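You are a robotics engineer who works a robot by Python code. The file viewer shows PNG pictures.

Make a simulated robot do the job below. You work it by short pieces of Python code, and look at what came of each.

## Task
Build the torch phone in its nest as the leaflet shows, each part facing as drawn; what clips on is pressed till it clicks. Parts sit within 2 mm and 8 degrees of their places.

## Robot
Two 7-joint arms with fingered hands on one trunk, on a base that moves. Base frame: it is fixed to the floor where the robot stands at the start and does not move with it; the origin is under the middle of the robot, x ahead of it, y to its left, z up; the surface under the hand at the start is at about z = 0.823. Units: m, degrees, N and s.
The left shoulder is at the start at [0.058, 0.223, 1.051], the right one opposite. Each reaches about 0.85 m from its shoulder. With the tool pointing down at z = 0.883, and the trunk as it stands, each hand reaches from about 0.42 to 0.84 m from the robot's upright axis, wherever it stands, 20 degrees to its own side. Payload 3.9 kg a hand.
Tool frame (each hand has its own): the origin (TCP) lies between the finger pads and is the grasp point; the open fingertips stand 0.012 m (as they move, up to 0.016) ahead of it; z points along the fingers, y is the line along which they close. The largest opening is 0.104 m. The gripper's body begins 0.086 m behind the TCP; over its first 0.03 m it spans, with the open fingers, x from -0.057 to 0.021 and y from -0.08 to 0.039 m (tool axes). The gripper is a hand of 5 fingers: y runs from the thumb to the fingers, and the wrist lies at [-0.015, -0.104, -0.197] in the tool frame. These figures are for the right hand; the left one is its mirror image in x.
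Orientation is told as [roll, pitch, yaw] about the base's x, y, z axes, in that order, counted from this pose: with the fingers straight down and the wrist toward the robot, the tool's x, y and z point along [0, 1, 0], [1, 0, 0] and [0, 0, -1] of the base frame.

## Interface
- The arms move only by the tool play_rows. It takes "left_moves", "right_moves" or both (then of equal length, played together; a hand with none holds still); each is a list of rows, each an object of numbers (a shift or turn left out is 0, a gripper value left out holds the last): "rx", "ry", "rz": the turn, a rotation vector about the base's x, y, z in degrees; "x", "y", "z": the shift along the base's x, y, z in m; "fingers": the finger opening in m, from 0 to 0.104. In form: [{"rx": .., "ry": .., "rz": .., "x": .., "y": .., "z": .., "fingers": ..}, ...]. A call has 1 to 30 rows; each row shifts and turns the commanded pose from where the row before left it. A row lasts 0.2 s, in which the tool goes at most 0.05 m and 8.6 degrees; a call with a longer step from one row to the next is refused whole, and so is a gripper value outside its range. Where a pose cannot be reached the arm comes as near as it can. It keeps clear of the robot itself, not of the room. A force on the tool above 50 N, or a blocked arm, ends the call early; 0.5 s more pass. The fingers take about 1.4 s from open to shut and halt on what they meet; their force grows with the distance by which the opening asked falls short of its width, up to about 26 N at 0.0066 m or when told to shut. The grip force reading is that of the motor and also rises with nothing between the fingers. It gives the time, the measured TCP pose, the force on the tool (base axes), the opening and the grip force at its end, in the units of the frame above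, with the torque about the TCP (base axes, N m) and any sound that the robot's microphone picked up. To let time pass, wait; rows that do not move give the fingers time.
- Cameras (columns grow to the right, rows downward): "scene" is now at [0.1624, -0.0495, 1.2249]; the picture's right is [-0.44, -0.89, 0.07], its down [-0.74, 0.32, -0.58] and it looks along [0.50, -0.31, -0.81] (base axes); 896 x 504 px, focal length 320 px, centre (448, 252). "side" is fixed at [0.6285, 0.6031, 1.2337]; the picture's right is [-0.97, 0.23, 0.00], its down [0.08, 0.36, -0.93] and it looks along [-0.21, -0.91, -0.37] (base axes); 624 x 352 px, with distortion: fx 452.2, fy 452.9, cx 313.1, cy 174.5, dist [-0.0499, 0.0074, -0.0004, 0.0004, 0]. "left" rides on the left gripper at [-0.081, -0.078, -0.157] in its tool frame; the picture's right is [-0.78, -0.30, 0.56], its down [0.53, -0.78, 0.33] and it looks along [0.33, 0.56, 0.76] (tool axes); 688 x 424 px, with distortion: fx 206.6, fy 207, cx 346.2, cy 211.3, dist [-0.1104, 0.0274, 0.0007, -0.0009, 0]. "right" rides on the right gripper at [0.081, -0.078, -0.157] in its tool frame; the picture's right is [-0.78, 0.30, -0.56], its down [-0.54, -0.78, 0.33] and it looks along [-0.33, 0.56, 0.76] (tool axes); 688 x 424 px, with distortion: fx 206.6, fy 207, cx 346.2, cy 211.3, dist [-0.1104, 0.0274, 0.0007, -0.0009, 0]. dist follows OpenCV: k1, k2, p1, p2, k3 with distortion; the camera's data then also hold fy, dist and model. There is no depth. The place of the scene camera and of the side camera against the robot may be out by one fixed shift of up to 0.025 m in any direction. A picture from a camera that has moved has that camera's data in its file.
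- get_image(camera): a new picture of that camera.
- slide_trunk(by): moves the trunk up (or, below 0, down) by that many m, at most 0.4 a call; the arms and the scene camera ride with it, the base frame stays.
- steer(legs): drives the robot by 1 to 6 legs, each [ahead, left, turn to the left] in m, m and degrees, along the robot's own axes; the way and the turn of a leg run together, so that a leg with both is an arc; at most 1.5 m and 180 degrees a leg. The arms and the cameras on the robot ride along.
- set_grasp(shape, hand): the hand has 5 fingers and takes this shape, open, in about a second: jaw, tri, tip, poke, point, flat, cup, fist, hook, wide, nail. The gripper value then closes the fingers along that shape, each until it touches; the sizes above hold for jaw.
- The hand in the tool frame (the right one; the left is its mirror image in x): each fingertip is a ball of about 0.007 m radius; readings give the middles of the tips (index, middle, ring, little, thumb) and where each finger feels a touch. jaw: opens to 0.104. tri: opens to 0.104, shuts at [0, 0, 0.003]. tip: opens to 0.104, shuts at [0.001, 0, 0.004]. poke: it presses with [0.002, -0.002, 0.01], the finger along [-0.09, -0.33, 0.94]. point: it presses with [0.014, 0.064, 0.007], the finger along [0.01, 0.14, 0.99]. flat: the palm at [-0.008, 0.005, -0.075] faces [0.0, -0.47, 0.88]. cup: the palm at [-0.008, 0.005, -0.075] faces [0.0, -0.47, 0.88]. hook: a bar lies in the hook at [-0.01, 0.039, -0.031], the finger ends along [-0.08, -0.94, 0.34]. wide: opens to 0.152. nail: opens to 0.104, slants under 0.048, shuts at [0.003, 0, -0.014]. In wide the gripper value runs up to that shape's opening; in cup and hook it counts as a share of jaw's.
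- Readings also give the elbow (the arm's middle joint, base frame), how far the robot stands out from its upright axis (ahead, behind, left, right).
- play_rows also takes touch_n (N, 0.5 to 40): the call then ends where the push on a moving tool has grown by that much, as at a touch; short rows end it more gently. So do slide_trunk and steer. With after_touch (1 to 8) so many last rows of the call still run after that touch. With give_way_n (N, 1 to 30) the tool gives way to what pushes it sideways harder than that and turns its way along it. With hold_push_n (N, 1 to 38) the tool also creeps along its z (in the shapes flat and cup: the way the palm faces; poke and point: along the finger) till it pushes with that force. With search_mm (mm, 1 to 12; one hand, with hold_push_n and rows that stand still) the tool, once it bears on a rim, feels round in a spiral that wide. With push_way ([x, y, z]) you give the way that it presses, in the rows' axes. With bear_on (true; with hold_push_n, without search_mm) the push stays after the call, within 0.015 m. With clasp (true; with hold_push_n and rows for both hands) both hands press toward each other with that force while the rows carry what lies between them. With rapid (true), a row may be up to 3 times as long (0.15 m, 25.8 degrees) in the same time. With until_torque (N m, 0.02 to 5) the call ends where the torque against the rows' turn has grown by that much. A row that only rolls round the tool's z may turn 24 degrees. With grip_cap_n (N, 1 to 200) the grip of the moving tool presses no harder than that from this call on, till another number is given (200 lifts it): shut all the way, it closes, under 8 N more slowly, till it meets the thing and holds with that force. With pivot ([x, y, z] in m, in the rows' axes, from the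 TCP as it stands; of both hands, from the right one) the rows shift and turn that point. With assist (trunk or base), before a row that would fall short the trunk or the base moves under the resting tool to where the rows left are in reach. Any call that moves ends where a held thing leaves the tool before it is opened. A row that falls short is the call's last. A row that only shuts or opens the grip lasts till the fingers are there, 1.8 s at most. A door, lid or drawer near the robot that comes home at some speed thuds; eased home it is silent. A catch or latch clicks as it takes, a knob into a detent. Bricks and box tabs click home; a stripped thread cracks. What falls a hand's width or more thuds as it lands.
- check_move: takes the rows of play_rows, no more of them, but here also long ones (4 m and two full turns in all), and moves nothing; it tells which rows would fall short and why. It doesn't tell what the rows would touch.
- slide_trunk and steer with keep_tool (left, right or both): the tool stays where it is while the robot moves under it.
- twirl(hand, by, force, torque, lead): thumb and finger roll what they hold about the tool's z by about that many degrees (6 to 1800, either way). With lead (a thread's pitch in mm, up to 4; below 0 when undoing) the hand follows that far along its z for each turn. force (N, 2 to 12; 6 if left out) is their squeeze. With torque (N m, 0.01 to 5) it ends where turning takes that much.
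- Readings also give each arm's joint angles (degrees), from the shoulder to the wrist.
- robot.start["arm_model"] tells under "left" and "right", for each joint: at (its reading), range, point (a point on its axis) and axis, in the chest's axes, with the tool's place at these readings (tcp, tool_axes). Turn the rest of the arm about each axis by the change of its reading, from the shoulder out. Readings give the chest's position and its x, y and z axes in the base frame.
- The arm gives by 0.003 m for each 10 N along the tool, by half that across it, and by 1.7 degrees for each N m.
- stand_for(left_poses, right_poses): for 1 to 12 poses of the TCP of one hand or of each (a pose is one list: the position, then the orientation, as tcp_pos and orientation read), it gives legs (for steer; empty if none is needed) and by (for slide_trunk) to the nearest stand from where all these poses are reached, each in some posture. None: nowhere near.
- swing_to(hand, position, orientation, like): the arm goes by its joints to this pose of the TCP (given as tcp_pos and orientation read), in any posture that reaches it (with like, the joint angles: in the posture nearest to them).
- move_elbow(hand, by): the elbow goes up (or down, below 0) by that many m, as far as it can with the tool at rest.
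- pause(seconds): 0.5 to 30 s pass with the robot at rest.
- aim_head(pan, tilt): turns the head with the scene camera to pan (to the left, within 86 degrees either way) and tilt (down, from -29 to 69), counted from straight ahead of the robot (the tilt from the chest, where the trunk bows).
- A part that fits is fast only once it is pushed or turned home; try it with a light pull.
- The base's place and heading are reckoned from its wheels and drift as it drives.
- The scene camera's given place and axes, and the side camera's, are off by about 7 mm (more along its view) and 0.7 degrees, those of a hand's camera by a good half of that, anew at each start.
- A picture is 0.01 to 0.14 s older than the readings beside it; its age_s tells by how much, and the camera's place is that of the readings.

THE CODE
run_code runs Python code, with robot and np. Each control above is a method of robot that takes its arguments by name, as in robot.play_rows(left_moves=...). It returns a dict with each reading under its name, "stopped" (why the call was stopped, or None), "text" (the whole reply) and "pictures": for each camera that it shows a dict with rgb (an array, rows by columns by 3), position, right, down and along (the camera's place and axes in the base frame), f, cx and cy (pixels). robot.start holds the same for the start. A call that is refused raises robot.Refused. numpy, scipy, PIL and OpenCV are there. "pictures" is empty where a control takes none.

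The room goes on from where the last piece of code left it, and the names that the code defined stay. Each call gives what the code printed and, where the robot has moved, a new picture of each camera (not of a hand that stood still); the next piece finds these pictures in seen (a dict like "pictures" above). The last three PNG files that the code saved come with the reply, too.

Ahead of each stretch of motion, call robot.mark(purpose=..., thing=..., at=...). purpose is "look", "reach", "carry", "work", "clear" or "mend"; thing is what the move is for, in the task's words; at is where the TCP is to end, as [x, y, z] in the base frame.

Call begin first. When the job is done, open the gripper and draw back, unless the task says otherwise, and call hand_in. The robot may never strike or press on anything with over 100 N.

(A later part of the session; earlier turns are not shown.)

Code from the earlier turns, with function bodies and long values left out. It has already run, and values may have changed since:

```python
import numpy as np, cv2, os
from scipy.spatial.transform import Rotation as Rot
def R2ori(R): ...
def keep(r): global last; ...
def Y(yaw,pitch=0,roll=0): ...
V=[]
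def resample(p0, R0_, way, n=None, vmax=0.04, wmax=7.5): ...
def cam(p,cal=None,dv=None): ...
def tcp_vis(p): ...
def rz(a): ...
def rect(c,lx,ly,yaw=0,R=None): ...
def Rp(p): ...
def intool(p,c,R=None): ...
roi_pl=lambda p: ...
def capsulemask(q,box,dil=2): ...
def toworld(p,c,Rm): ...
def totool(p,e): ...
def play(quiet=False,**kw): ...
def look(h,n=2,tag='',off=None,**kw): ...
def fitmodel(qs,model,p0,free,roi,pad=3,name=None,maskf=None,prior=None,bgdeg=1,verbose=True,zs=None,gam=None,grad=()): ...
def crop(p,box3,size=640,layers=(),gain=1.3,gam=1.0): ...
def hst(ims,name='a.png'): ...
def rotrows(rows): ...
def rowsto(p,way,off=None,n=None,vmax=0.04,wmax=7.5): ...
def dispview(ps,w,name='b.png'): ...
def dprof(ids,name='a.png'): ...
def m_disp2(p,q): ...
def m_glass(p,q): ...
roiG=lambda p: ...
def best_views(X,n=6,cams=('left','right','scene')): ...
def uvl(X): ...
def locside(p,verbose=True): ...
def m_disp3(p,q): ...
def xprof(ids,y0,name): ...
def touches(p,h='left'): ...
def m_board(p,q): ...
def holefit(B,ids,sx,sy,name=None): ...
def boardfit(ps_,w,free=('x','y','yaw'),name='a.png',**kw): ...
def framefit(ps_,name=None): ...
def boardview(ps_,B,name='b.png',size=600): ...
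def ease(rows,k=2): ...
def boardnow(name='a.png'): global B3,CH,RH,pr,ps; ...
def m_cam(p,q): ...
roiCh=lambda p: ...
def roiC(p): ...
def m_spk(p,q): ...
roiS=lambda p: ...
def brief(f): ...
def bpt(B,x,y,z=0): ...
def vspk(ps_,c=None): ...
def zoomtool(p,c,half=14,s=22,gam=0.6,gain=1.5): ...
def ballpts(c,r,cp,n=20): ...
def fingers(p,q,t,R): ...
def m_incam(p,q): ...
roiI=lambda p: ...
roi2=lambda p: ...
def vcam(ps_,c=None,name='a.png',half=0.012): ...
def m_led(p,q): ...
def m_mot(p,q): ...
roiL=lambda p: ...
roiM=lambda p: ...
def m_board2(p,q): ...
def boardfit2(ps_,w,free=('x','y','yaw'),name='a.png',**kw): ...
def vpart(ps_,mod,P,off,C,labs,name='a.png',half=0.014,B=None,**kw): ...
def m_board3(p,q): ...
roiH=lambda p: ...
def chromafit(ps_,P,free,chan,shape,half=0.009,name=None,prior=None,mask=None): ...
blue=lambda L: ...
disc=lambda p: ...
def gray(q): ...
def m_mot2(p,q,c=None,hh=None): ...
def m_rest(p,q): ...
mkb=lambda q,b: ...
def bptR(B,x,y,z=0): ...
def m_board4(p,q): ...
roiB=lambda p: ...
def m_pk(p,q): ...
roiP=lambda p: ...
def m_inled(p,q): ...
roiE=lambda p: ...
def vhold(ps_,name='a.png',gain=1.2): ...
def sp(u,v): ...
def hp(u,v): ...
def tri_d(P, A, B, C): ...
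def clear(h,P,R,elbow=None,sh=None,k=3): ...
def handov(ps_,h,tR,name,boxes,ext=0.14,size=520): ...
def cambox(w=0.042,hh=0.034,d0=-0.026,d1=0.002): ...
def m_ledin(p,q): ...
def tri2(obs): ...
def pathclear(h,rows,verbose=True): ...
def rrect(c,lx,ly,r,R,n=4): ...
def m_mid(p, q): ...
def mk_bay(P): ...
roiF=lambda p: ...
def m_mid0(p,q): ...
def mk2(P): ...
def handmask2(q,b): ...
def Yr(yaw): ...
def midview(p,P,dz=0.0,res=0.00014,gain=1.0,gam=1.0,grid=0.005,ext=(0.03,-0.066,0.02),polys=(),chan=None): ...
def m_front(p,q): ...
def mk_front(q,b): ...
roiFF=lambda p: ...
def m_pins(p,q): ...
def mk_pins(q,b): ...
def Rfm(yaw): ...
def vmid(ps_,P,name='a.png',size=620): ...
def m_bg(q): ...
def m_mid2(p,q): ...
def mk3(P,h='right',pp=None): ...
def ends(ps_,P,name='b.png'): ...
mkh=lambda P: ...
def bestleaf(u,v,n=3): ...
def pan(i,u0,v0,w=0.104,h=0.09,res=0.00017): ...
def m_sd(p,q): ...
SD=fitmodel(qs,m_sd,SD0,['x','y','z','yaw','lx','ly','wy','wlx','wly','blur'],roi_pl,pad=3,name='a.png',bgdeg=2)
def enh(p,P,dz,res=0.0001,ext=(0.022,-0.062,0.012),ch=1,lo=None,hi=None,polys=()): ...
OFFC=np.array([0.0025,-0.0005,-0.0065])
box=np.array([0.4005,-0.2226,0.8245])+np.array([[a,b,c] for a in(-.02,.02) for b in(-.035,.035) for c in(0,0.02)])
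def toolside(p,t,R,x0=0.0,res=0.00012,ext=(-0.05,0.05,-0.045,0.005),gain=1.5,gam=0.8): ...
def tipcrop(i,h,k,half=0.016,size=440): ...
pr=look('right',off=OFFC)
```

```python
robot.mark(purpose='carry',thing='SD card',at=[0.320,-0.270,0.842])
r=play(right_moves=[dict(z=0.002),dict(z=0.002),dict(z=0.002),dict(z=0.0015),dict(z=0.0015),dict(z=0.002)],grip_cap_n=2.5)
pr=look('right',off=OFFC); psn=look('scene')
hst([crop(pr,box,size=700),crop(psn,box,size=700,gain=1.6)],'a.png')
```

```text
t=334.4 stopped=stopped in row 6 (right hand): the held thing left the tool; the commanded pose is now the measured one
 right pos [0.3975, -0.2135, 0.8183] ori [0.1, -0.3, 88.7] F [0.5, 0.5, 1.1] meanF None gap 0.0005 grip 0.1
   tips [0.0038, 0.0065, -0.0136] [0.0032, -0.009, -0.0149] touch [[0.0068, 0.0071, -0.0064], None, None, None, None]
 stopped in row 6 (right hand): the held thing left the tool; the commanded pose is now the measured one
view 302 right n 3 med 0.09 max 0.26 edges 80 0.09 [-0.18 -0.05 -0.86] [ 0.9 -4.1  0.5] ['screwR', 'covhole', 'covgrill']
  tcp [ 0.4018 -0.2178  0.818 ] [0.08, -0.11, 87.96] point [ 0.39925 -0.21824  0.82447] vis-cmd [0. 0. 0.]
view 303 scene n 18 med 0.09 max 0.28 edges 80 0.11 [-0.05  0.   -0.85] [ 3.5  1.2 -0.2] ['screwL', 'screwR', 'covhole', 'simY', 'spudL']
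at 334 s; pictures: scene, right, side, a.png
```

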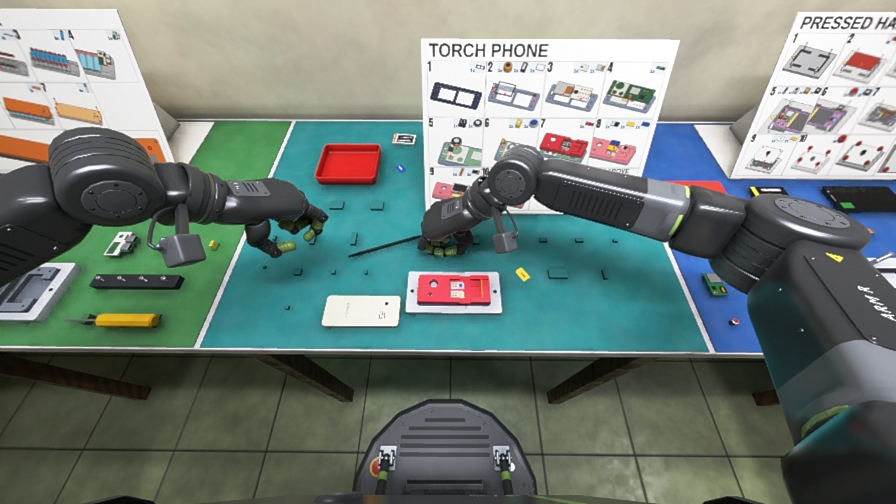

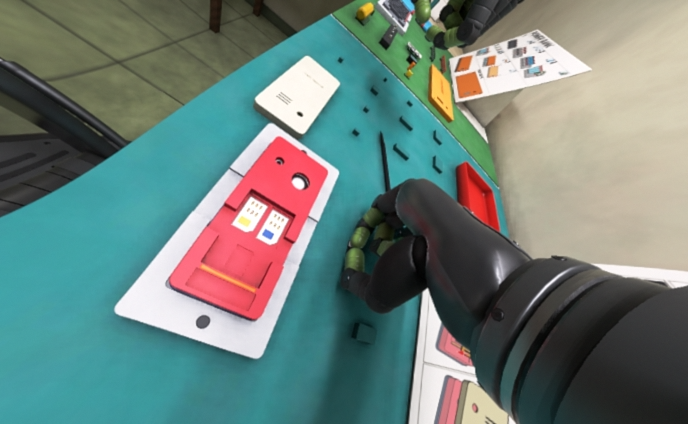

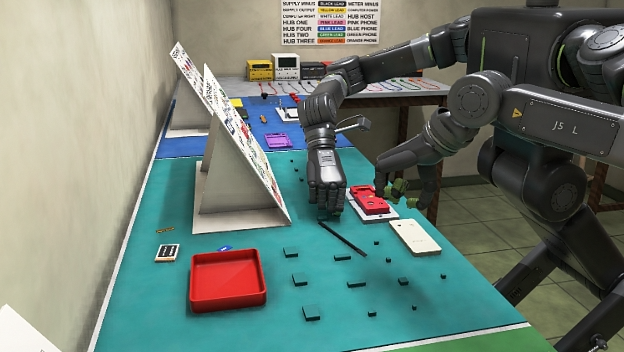

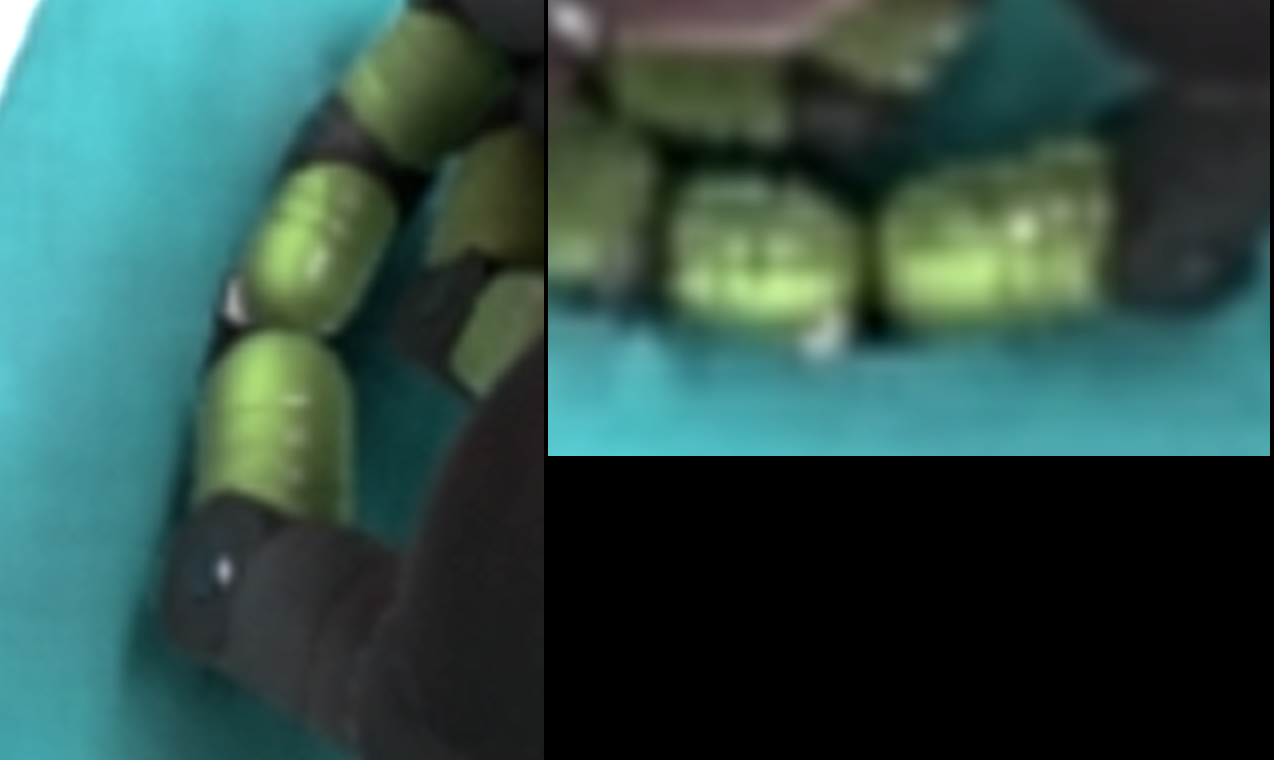

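```python
robot.mark(purpose='mend',thing='SD card',at=[0.399,-0.218,0.817])
OFFL=np.array([0.001,-0.001,-0.007])
RL=Rot.from_euler('y',13,degrees=True).as_matrix()@Y(90)
rows=[dict(z=0.002,fingers=0.019)]+rotrows(resample(tcp_vis(pr)[0]+[0,0,0.002],tcp_vis(pr)[1],[(np.array([0.4000,-0.2183,0.8275])-RL@OFFL,RL,0.019)],2))
r=play(right_moves=rows,grip_cap_n=5)
pr=look('right',off=OFFL)
hst([crop(pr,box,size=700)],'a.png')
e=fitmodel([cam(pr)],m_sd,dict(SD,y=-0.2185,yaw=2),['x','y','yaw'],roi_pl,pad=2,bgdeg=2,maskf=capsulemask,name='b.png',grad=('w',))
```

```text
t=335.5 stopped=None
 right pos [0.3967, -0.2119, 0.8194] ori [12.9, 0.0, 90.5] F [0.5, -0.1, 0.6] meanF None gap 0.0193 grip 0.1
   tips [0.0029, 0.0169, -0.0137] [0.003, -0.0174, -0.0146] touch None
view 304 right n 2 med 0.08 max 0.14 edges 80 0.06 [-0.22  0.04 -0.92] [ 0.1 -4.1 -0.4] ['screwR', 'covhole']
  tcp [ 0.4001 -0.2173  0.819 ] [12.89, 0.29, 89.81] point [ 0.40068 -0.21827  0.82607] vis-cmd [ 0.7  0.  -1.4]
x=399.17(0.04) y=-216.49(0.03) yaw=4.57(0.50) rms 5.1
at 335 s; pictures: scene, right, side, a.png, b.png
```

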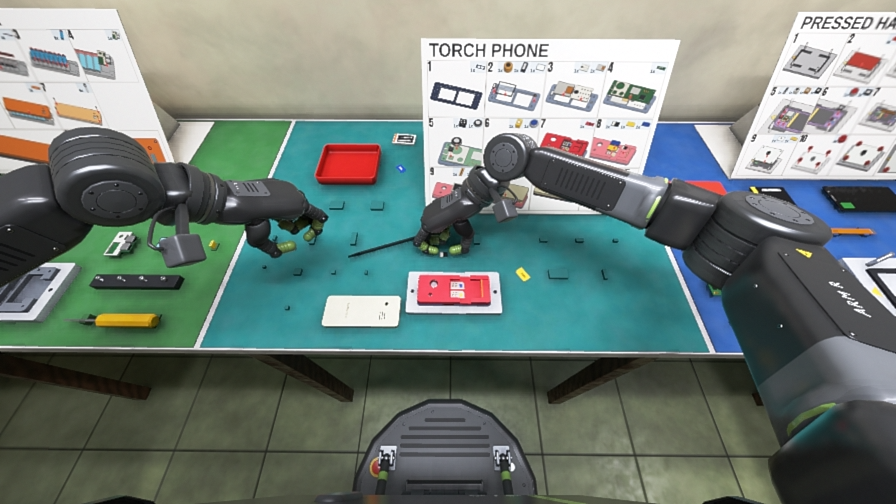

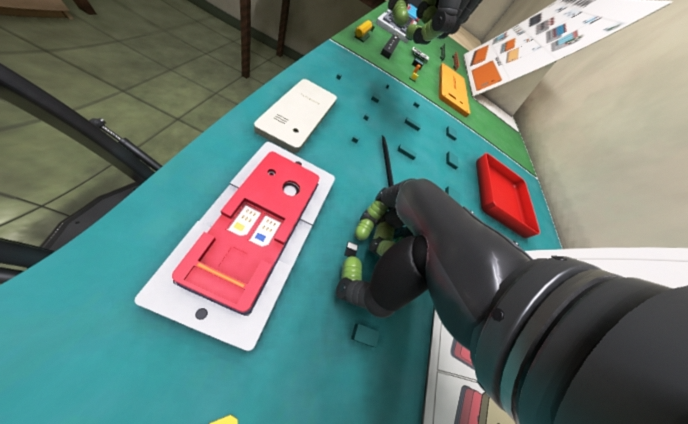

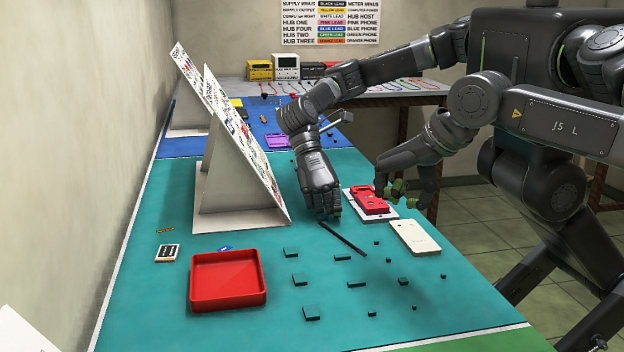

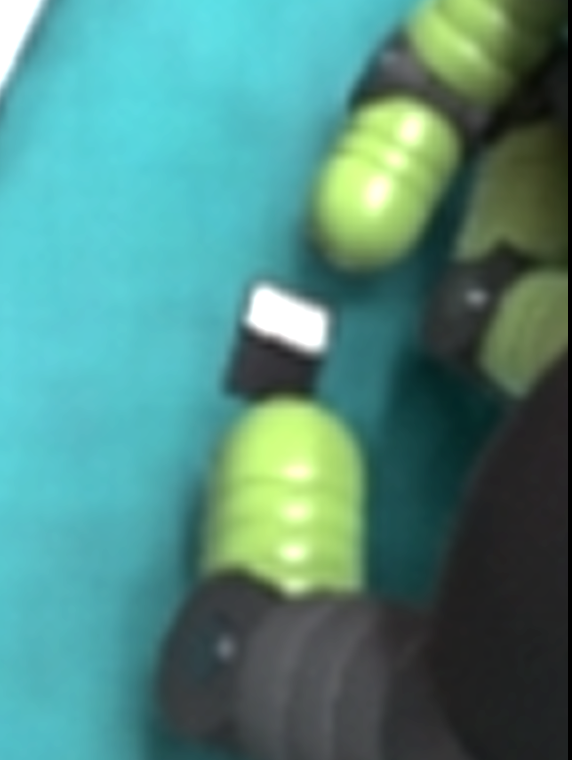

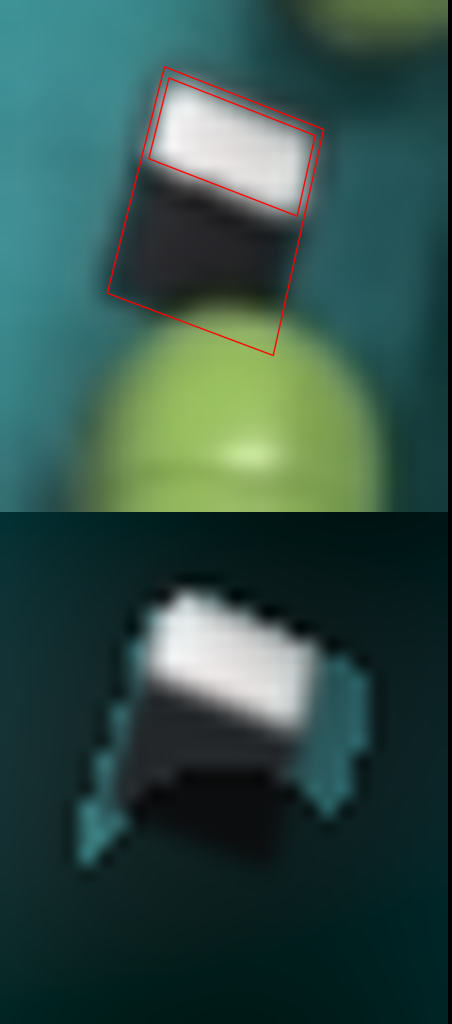

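```python
r=play(right_moves=[dict(x=-0.0012,y=0.0016,rz=2.0),dict(z=-0.0015),dict(),dict(),dict()],hold_push_n=3,push_way=[0,0,-1])
T=last['right_touch']; t=np.array(last['right_fingertips'])
for k in(0,4): print(k,None if not T or not T[k] else np.round((np.array(T[k])-t[k])*1e3,1))
```

```text
t=336.6 stopped=None
 right pos [0.3962, -0.2095, 0.8155] ori [13.0, -0.2, 92.5] F [-0.1, -1.2, 3.9] meanF [0.0, -0.51, 3.01] gap 0.0192 grip 0.1
   tips [0.0029, 0.0169, -0.0137] [0.003, -0.0174, -0.0146] touch [None, None, None, None, [-0.0022, -0.02, -0.0084]]
0 None
4 [-5.2 -2.6  6.2]
at 337 s; pictures: scene, right, side
```

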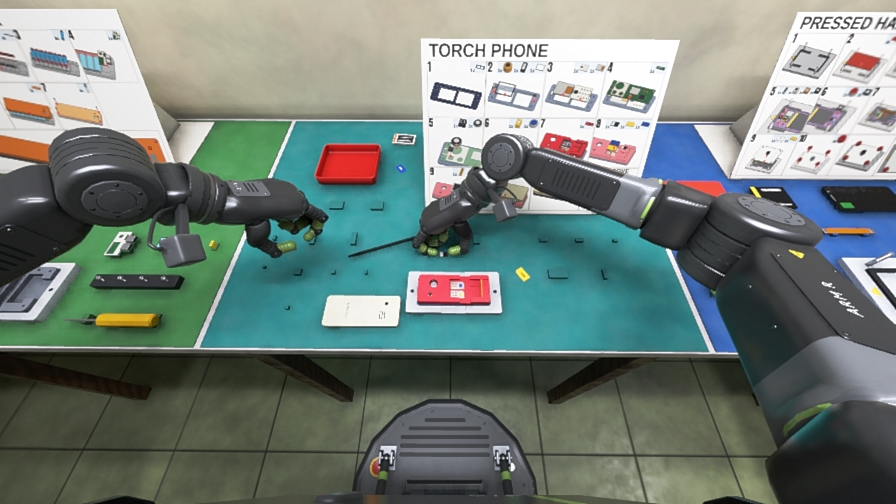

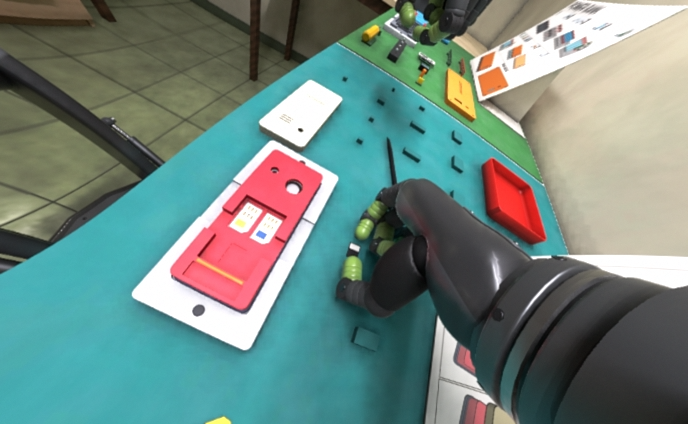

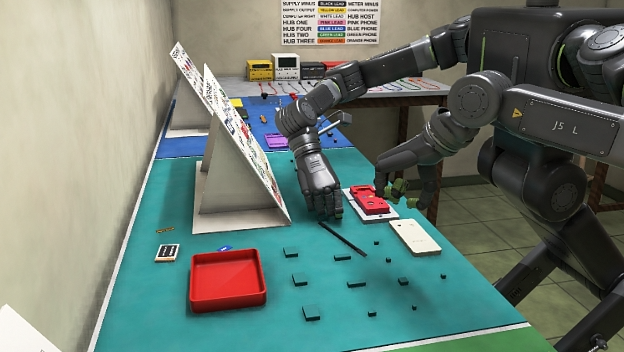

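```python
def dtouch(h='right'):
    T=last.get(h+'_touch'); t=np.array(last[h+'_fingertips'])
    print('   d',*[None if not T or not T[k] else np.round((np.array(T[k])-t[k])*1e3,1) for k in(0,4)])
r=play(right_moves=[dict(rx=-1.3,y=0.0),dict(),dict()],hold_push_n=3,push_way=[0,0,-1]); dtouch()
r=play(right_moves=[dict(fingers=0.0),dict(),dict()],hold_push_n=3,push_way=[0,0,-1],grip_cap_n=2.5); dtouch()
pr=look('right',off=OFFL)
hst([crop(pr,box,size=700)],'a.png')
```

```text
t=337.4 stopped=None
 right pos [0.3962, -0.2094, 0.8155] ori [13.0, 1.3, 92.5] F [0.9, 0.6, 2.7] meanF [0.2, -0.36, 2.95] gap 0.0191 grip 0.0
   tips [0.0029, 0.0169, -0.0137] [0.003, -0.0174, -0.0146] touch [[-0.002, 0.0195, -0.0079], None, None, None, [-0.0017, -0.0113, -0.0069]]
   d [-4.9  2.6  5.8] [-4.7  6.1  7.7]
t=338.6 stopped=None
 right pos [0.396, -0.209, 0.8155] ori [13.0, 1.1, 92.5] F [-0.1, 1.7, 4.1] meanF [-0.17, 1.81, 3.39] gap 0.0113 grip 2.7
   tips [0.003, 0.0125, -0.014] [0.0029, -0.0138, -0.0147] touch [[-0.0022, 0.012, -0.0079], None, None, None, [-0.0012, -0.0082, -0.0074]]
   d [-5.2 -0.5  6.1] [-4.1  5.6  7.3]
view 305 right n 3 med 0.08 max 0.13 edges 80 0.07 [-0.25  0.04 -0.79] [ 1.3 -3.4 -0.1] ['screwR', 'covhole', 'covgrill']
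  tcp [ 0.3986 -0.2151  0.8159] [13.07, 1.34, 91.81] point [ 0.39928 -0.21594  0.82293] vis-cmd [0. 0. 0.]
at 339 s; pictures: scene, right, side, a.png
```

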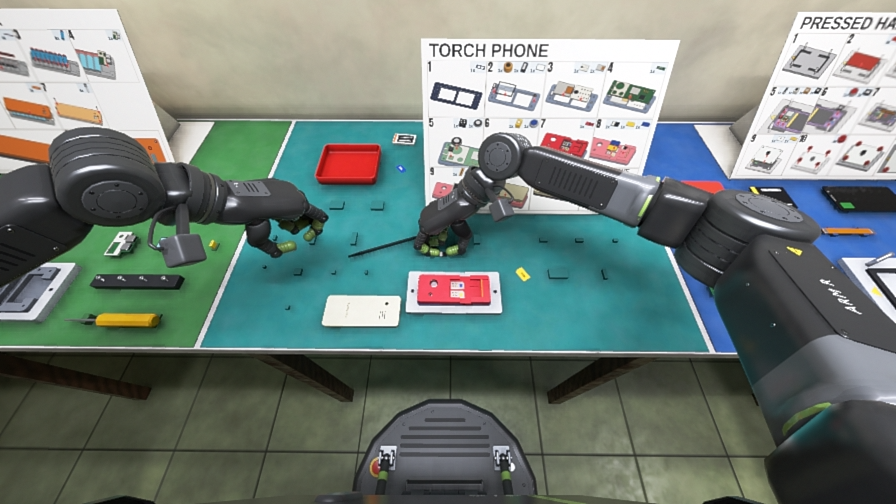

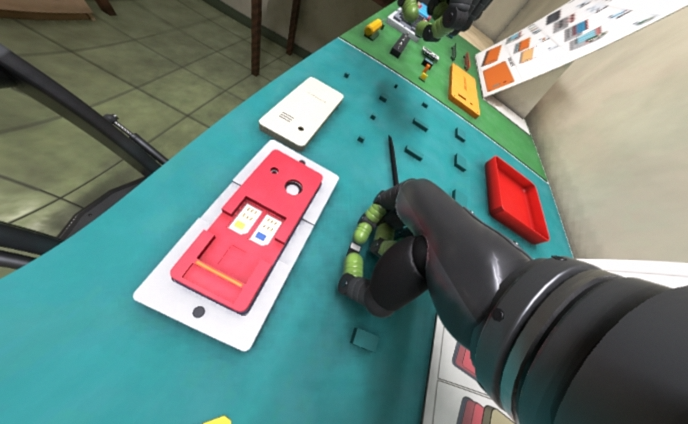

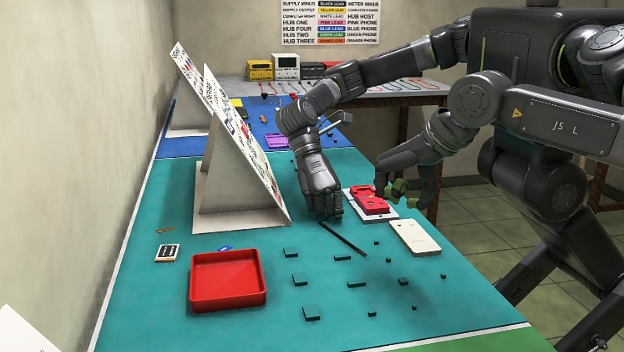

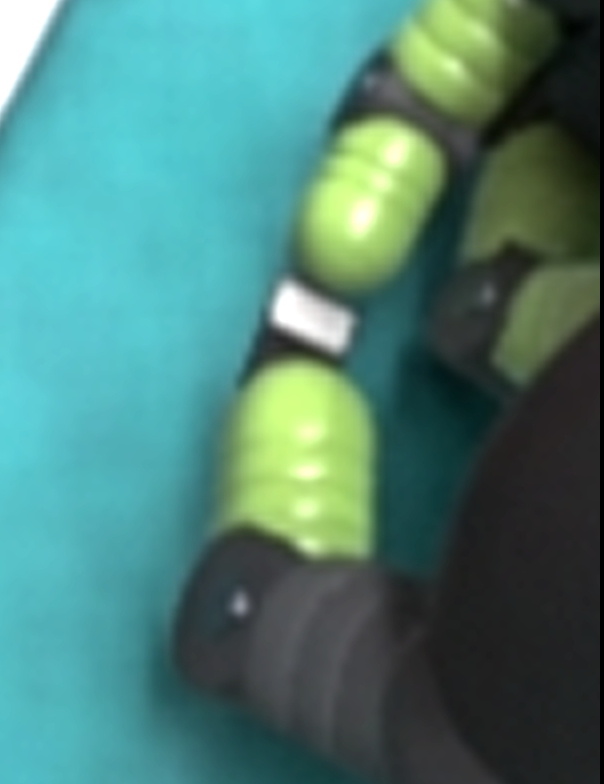

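```python
robot.mark(purpose='carry',thing='SD card',at=[0.320,-0.270,0.842])
r=play(right_moves=[dict(z=0.0008),dict(z=0.0008),dict(z=0.001),dict(z=0.0013),dict(z=0.0018)]); dtouch()
pr=look('right',off=OFFL); psn=look('scene')
hst([crop(pr,box,size=700),crop(psn,box,size=700,gain=1.6)],'a.png')
```

```text
t=340.0 stopped=None
 right pos [0.3964, -0.2099, 0.8201] ori [13.2, 1.4, 92.6] F [-1.0, 0.0, -0.5] meanF None gap 0.0104 grip 2.6
   tips [0.0026, 0.0107, -0.014] [0.0029, -0.0138, -0.0147] touch [[-0.001, 0.0062, -0.0079], None, None, None, [-0.0008, -0.0089, -0.0067]]
   d [-3.6 -4.5  6.1] [-3.7  4.9  8. ]
view 306 right n 3 med 0.13 max 0.16 edges 80 0.05 [-0.07  0.05 -0.85] [ 0.7 -4.   0.6] ['screwR', 'covhole', 'covgrill']
  tcp [ 0.3992 -0.2155  0.8196] [13.21, 1.47, 91.77] point [ 0.3998  -0.21635  0.82668] vis-cmd [ 0.5 -0.4 -2. ]
view 307 scene n 17 med 0.10 max 0.25 edges 80 0.12 [-0.06  0.01 -0.86] [ 3.5  1.3 -0.2] ['screwL', 'screwR', 'covhole', 'simY', 'spudL']
at 340 s; pictures: scene, right, side, a.png
```

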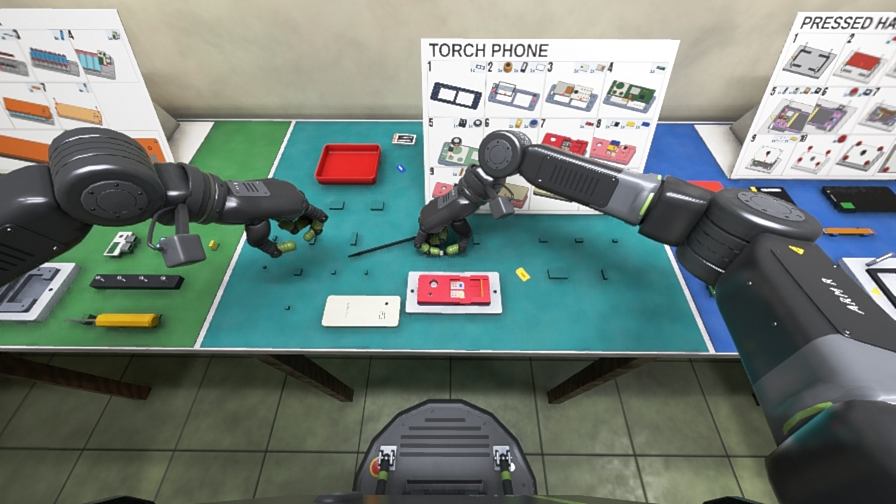

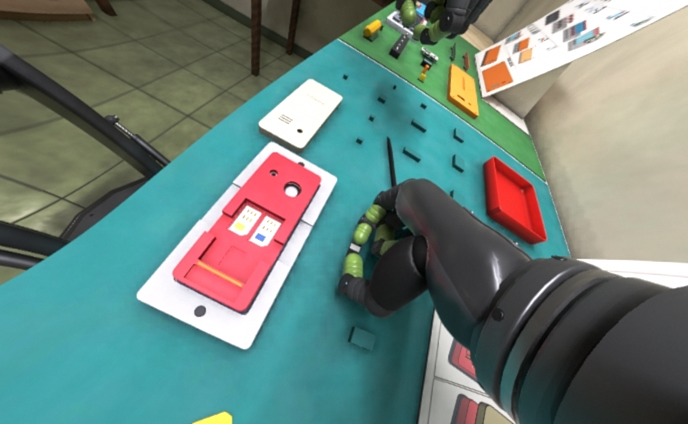

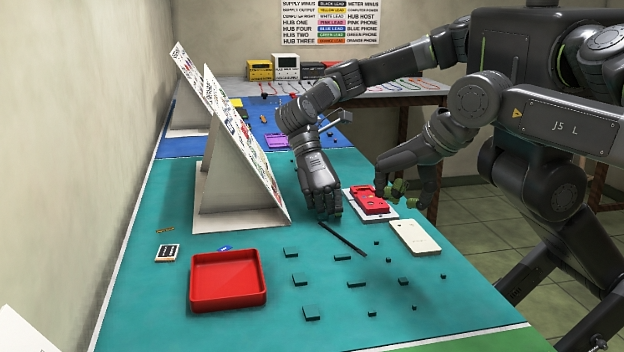

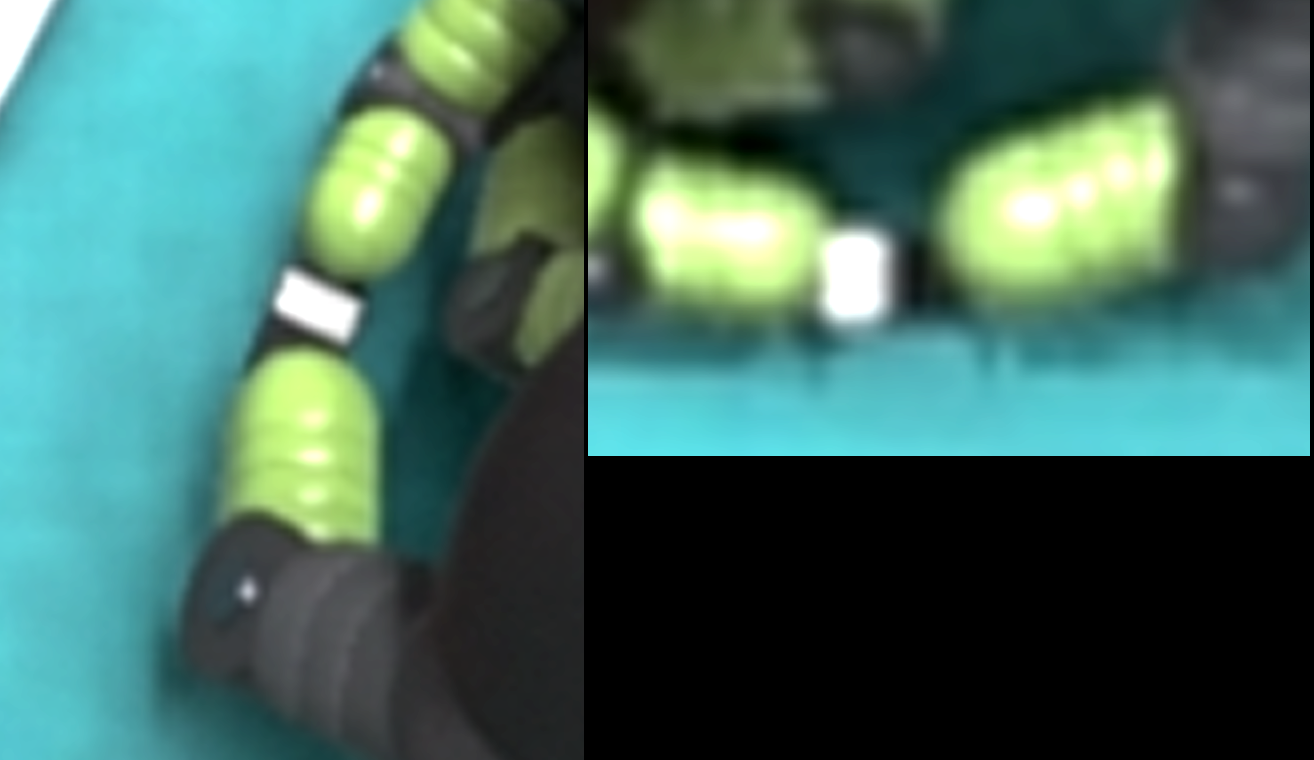

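```python
pl=look('left')
def greenmask(q,b,dil=1):
    im=q['rgbf'][b[1]:b[3],b[0]:b[2]]; g=(im[...,1]-im[...,2]>0.25*im[...,1]+4)&(im[...,0]>0.5*im[...,1])&(im[...,0]<im[...,1]*0.98)
    return cv2.dilate(g.astype(np.uint8),np.ones((2*dil+1,2*dil+1),np.uint8))>0
p0=dict(SD,x=0.3998,y=-0.2166,z=0.828,yaw=2,tiltx=0,tilty=0,lx=0.0106,ly=0.0146)
e=fitmodel([cam(pr),cam(psn),cam(pl)],m_sd,p0,['x','y','z','yaw','tiltx','tilty'],roi_pl,pad=2,bgdeg=2,maskf=greenmask,name='b.png',prior=dict(tiltx=(0,3),tilty=(0,10)))
e2=fitmodel([cam(pr)],m_sd,dict(e),['x','y','yaw','tilty'],roi_pl,pad=2,bgdeg=2,maskf=greenmask)
print(intool(pr,[e['x'],e['y'],e['z']]),touches(pr,'right'))
```

```text
view 308 left n 14 med 0.07 max 0.22 edges 80 0.09 [-0.   -0.12 -0.79] [ 6.2 -1.8 -0.6] ['screwL', 'covhole', 'covgrill', 'simY', 'spudL', 'spudR']
  tcp [3.500e-01 2.000e-04 9.282e-01] [-0.08, -0.27, -49.72] point [ 0.34771 -0.00171  0.93517] vis-cmd [ 0.1  0.2 -0. ]
x=399.69(0.08) y=-216.63(0.07) z=828.48(0.17) yaw=1.63(0.57) tiltx=-0.22(1.20) tilty=-0.80(0.97) rms 5.8
x=399.72(0.06) y=-216.63(0.02) yaw=2.13(0.66) tilty=0.10(1.10) rms 5.9
[ 1.53 -1.32 -8.72] [[401.7, -209.1, 826.9], None, None, None, [401.7, -224.2, 826.2]]
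at 340 s; pictures: b.png
```

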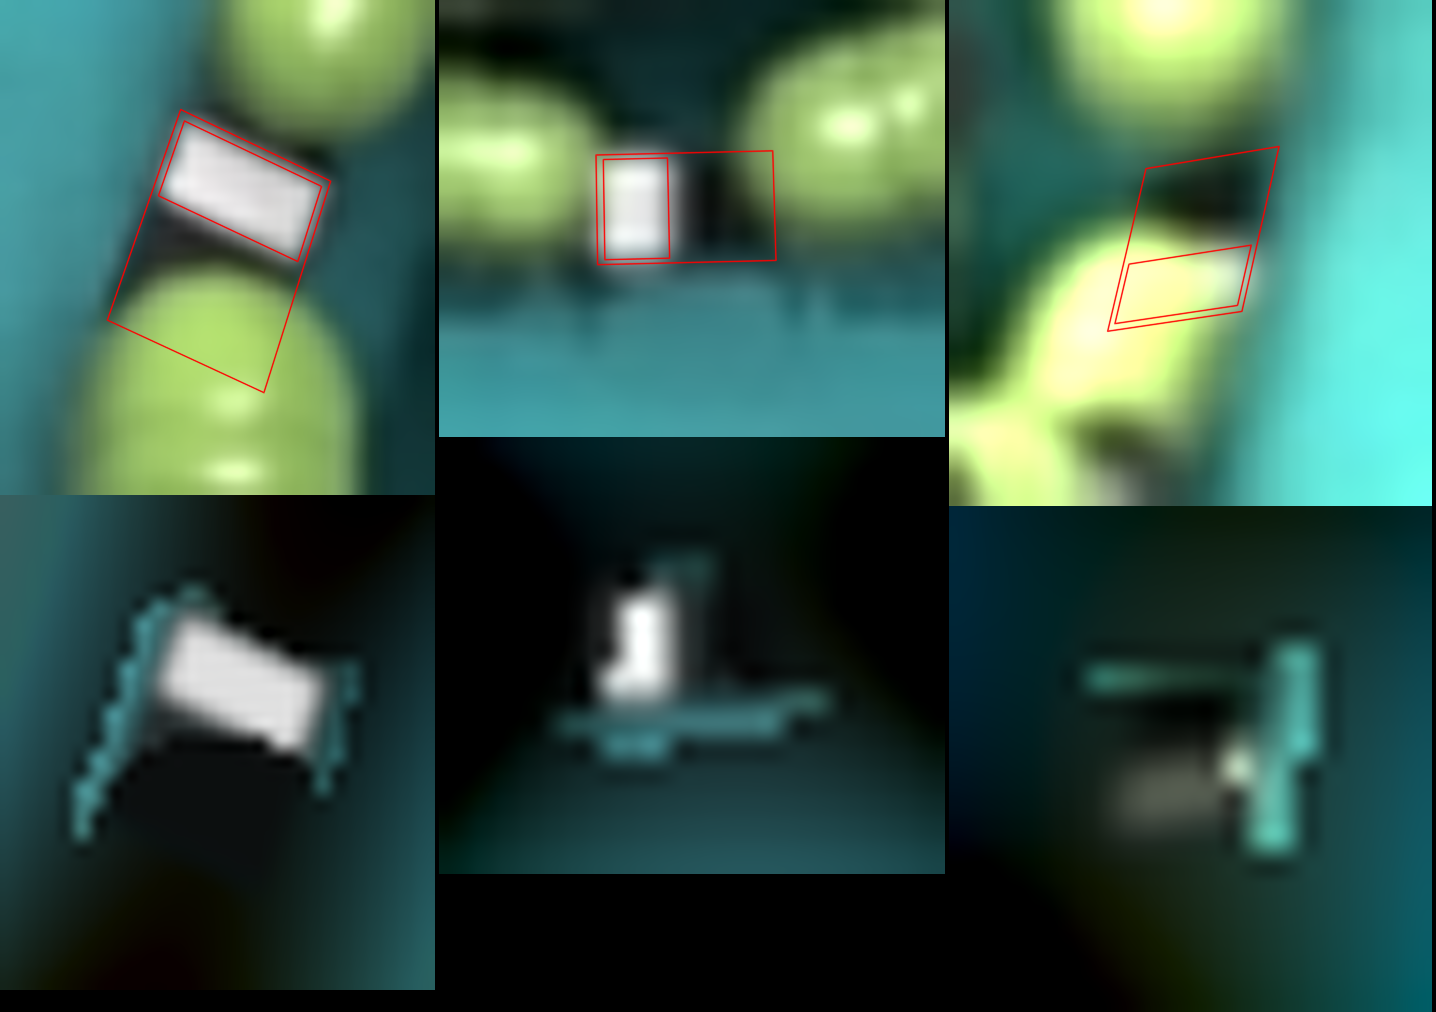

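```python
CSD,RSD=totool(pr,dict(e,z=0.8283,x=0.39978,yaw=1.9,tiltx=0,tilty=0)); print(CSD)
def simpoly(c,lx,ly,cut,R):
    P=np.array([[lx/2,ly/2],[-lx/2,ly/2],[-lx/2,-ly/2],[lx/2-cut,-ly/2],[lx/2,-ly/2+cut]])
    return np.array(c)+np.c_[P,np.zeros(5)]@R.T
def m_slots(p,q):
    c=np.array([p['x'],p['y'],p['z']]); R=Rp(p); L=[]
    for s,lab in((1,'B'),(-1,'Y')):
        cc=c+R@[s*p['sx'],0,0]
        L.append(('w',simpoly(cc,p['lx'],p['ly'],p['cut'],R),None))
        L.append((lab,rect(cc+R@[0,p['my'],0],p['mlx'],p['mly'],R=R),None))
        L.append(('g',rect(cc+R@[0,p['gy'],0],0.009,0.011,R=R),None))
    return L
roi_sl=lambda p:rect([p['x'],p['y'],p['z']],2*p['sx']+p['lx'],p['ly'],R=Rp(p))
S0=dict(x=0.3172,y=-0.2415,z=0.8415,yaw=-0.4,sx=0.0085,lx=0.014,ly=0.024,cut=0.003,my=-0.006,mlx=0.006,mly=0.004,gy=0.004,blur=1.0)
qs=[cam(V[i]) for i in(287,291,299,304,306)]+[cam(psn),cam(pl)]
SL=fitmodel(qs,m_slots,S0,['x','y','z','yaw','sx','lx','ly','cut','my','mlx','mly'],roi_sl,pad=1,name='a.png',bgdeg=2,zs=6)
def m_or(p,q): return [('o',rect([p['x'],p['y'],p['z']],p['lx'],p['ly'],R=Rp(p)),None)]
OR=fitmodel(qs[:5]+[cam(V[286]),cam(V[282])],m_or,dict(x=0.317,y=-0.2828,z=0.847,yaw=-0.4,lx=0.032,ly=0.002,blur=1.),['x','y','z','yaw','lx','ly'],roi_pl,pad=1,name='b.png',bgdeg=1,zs=5)
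```

```text
[ 0.00139992 -0.00132233 -0.00856085]
x=317.31(0.01) y=-241.00(0.03) z=840.34(0.06) yaw=-0.68(0.05) sx=8.53(0.01) lx=13.42(0.02) ly=23.55(0.03) cut=3.35(0.05) my=-5.80(0.03) mlx=7.37(0.15) mly=4.58(0.07) rms 12.4
x=316.98(0.05) y=-282.66(0.02) z=847.72(0.16) yaw=-0.90(0.05) lx=31.40(0.09) ly=1.49(0.04) rms 5.4
at 340 s; pictures: b.png
```

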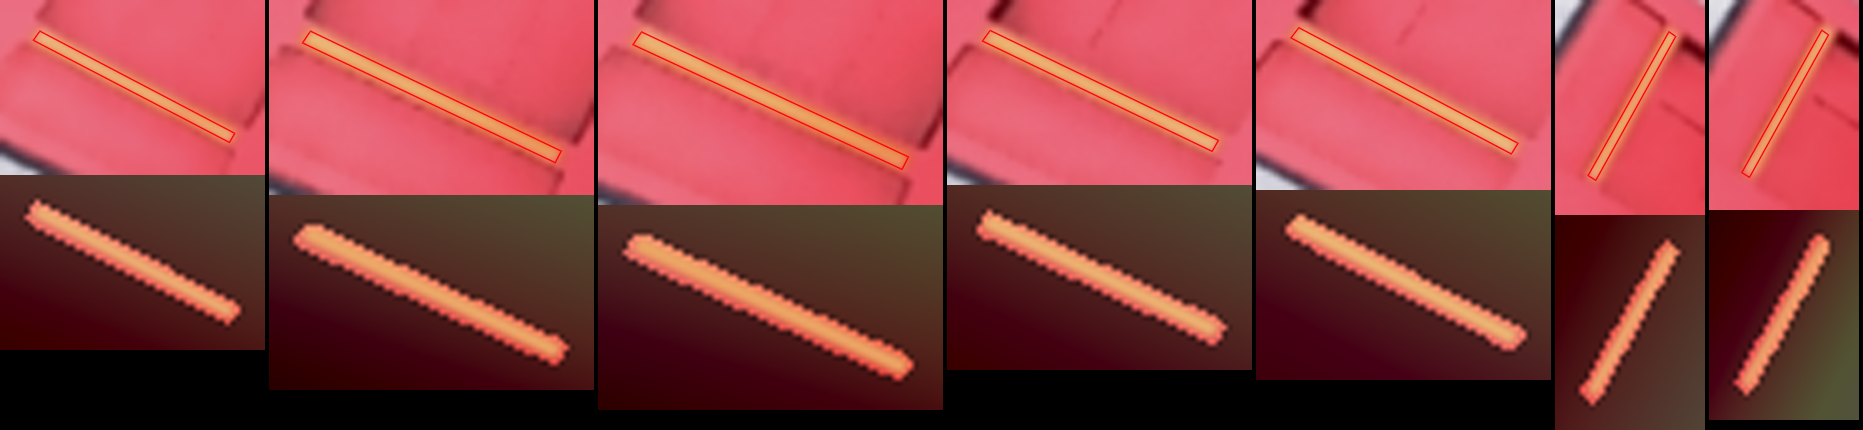

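```python
MQ=dict(x=0.31735,y=-0.2350,z=0.8473,yaw=-0.55)
pk=[[(0.00585,-0.02715),(-0.00585,-0.02715),(-0.00585,-0.04285),(0.00585,-0.04285)]]
ex=(0.021,-0.060,-0.015)
hst([enh(V[i],MQ,-0.006,ext=ex,polys=()) for i in(287,299,306,304)],'a.png')
hst([enh(V[i],MQ,-0.006,ext=ex,polys=()) for i in(286,282,307,308)],'b.png')
hst([midview(V[i],MQ,dz=-0.0068,res=0.0001,gain=0.95,ext=(0.021,-0.025,0.012)) for i in(287,299,306,307,308)],'c.png')
```

```text
at 340 s; pictures: a.png, b.png, c.png
```

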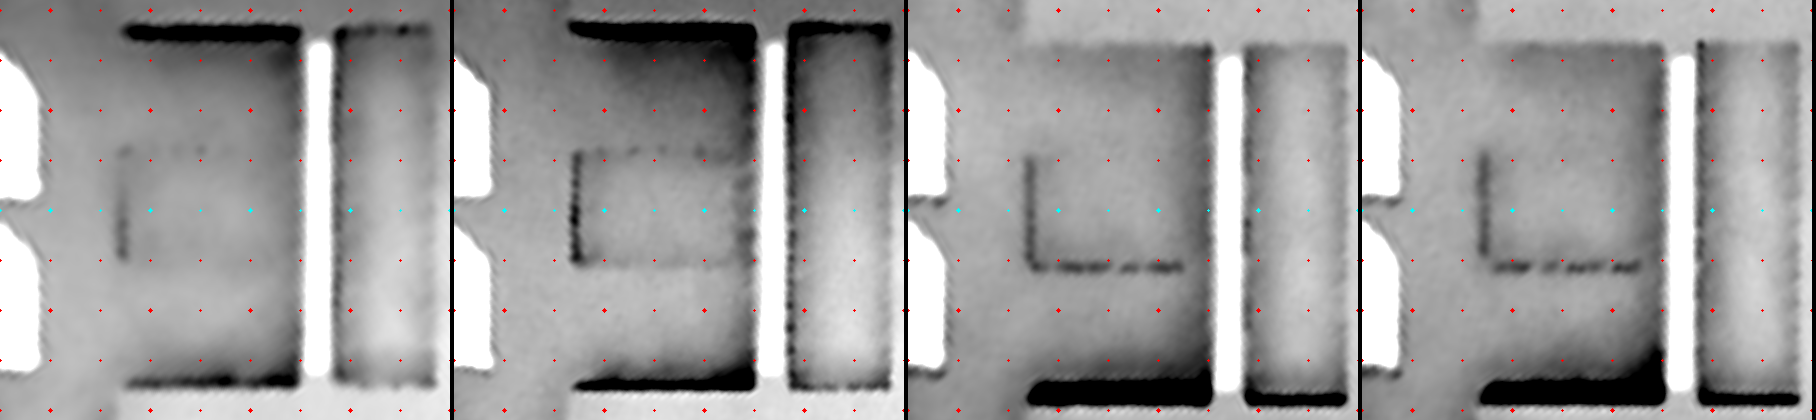

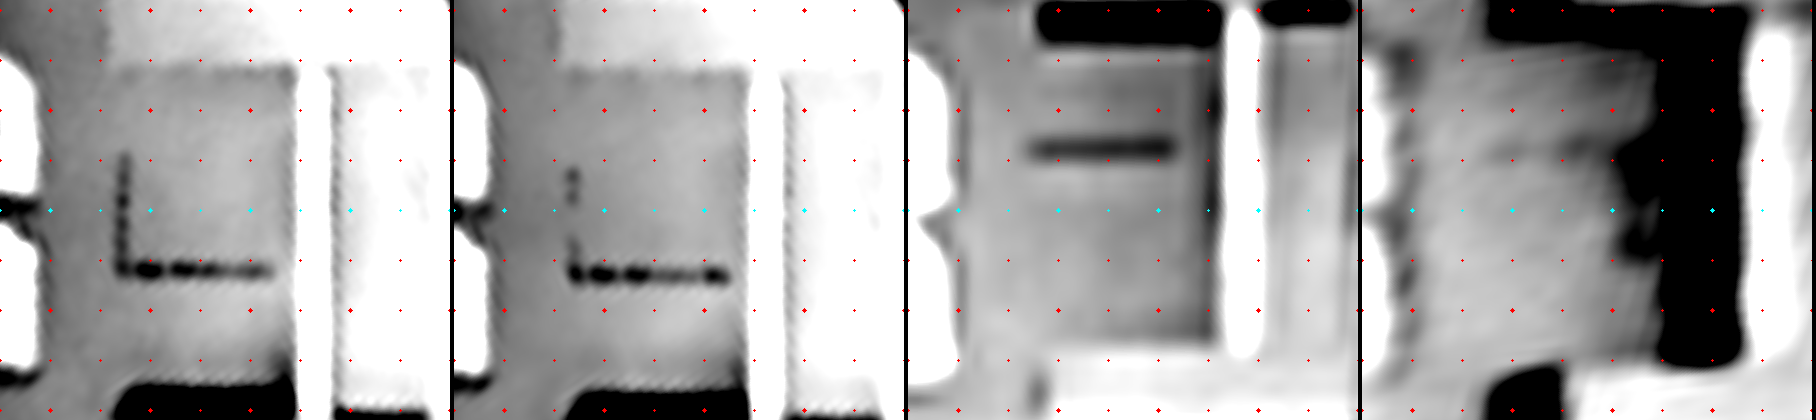

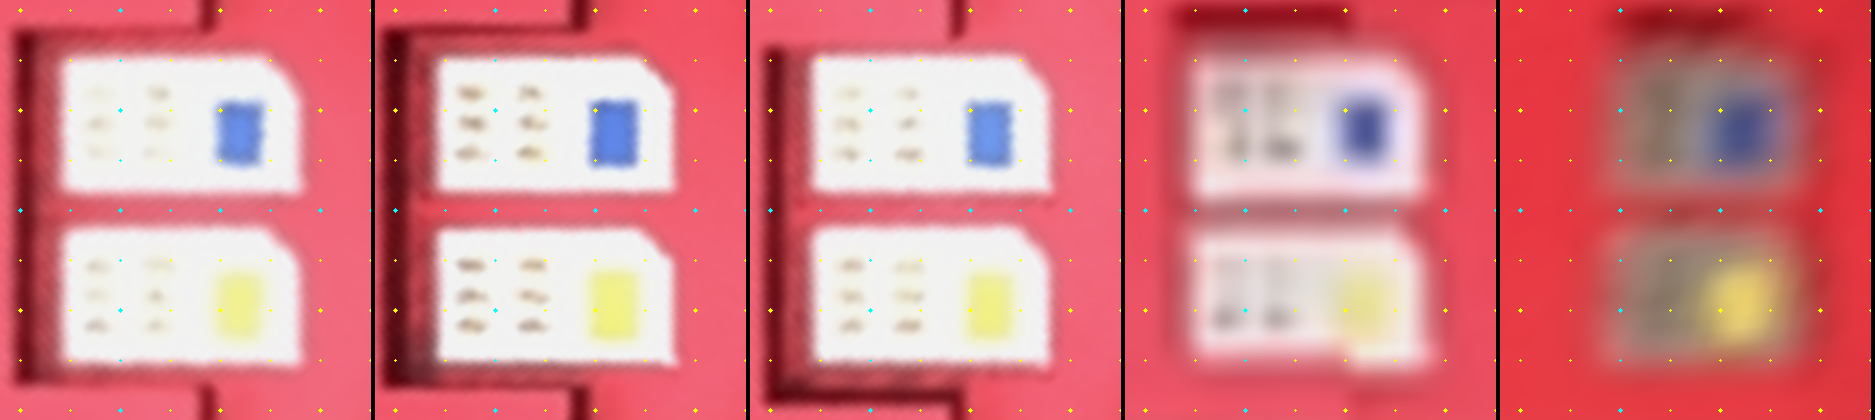

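```python
def mq(x,y,dz=0): return np.array([MQ['x'],MQ['y'],MQ['z']+dz])+rz(MQ['yaw'])@[x,y,0]
PSD=mq(0.0001,-0.0349); print(PSD)
Rt=rz(-0.55)@RSD.T; print(R2ori(Rt))
t,R=tcp_vis(pr); c0=t+R@CSD
rows=rowsto(pr,[(c0+[-0.002,-0.001,0.014],R),(c0+[-0.02,-0.013,0.029],Rt),(np.r_[PSD[:2]+[0.012,0.008],0.858],Rt),(np.r_[PSD[:2],0.8535],Rt)],off=CSD,vmax=0.018)
print(len(rows))
r=play(right_moves=rows); dtouch()
pr=look('right',off=CSD); psn=look('scene')
def fitsd(pr,psn,free=('x','y','z','yaw','tiltx','tilty'),name='b.png',C=None,Rm=None):
    p0=dict(SD,lx=0.0106,ly=0.0146); p0.update(toworld(pr,CSD,RSD))
    return fitmodel([cam(pr),cam(psn)],m_sd,p0,list(free),roi_pl,pad=2,bgdeg=2,maskf=greenmask,name=name,prior=dict(tiltx=(0,2),tilty=(0,6),z=(p0['z'],0.0004)))
print(toworld(pr,CSD,RSD))
e=fitsd(pr,psn)
box=PSD+np.array([[a,b,c] for a in(-.025,.025) for b in(-.035,.035) for c in(0,0.02)])
hst([crop(pr,box,size=700,gain=1.0),crop(psn,box,size=700,gain=1.0)],'a.png')
```

```text
[ 0.31711498 -0.26989935  0.8473    ]
[13.20699128  1.47325315 89.32278736]
7
t=342.4 stopped=None
 right pos [0.3138, -0.2639, 0.845] ori [13.1, 1.5, 90.6] F [-0.9, -0.7, -0.6] meanF None gap 0.0104 grip 2.6
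   tips [0.0026, 0.0107, -0.014] [0.0029, -0.0138, -0.0147] touch [[-0.0003, 0.0064, -0.0086], None, None, None, [-0.0012, -0.009, -0.0065]]
   d [-2.9 -4.3  5.4] [-4.1  4.8  8.2]
view 309 right n 1 med 0.03 max 0.03 edges 53 0.07 [-0.04  0.06 -0.88] [-0.9 -3.4  0.3] ['covhole']
  tcp [ 0.3164 -0.2692  0.8447] [13.12, 1.37, 89.73] point [ 0.31698 -0.27032  0.8534 ] vis-cmd [-0.4  0.4 -2. ]
view 310 scene n 25 med 0.09 max 0.47 edges 65 0.13 [-0.05 -0.02 -0.84] [ 3.4  1.3 -0.5] ['screwL', 'covhole', 'simY', 'spudL', 'spudR']
{'x': np.float64(0.31698284969961965), 'y': np.float64(-0.2703231791679468), 'z': np.float64(0.8534048797268761), 'tiltx': np.float64(0.10524802535122213), 'tilty': np.float64(-0.08962626007571607), 'yaw': np.float64(-0.13991406623269337)}
x=316.98(0.07) y=-270.22(0.06) z=853.45(0.15) yaw=-0.69(0.57) tiltx=-0.79(1.11) tilty=-2.37(0.98) rms 5.8
at 342 s; pictures: scene, right, side, b.png, a.png
```

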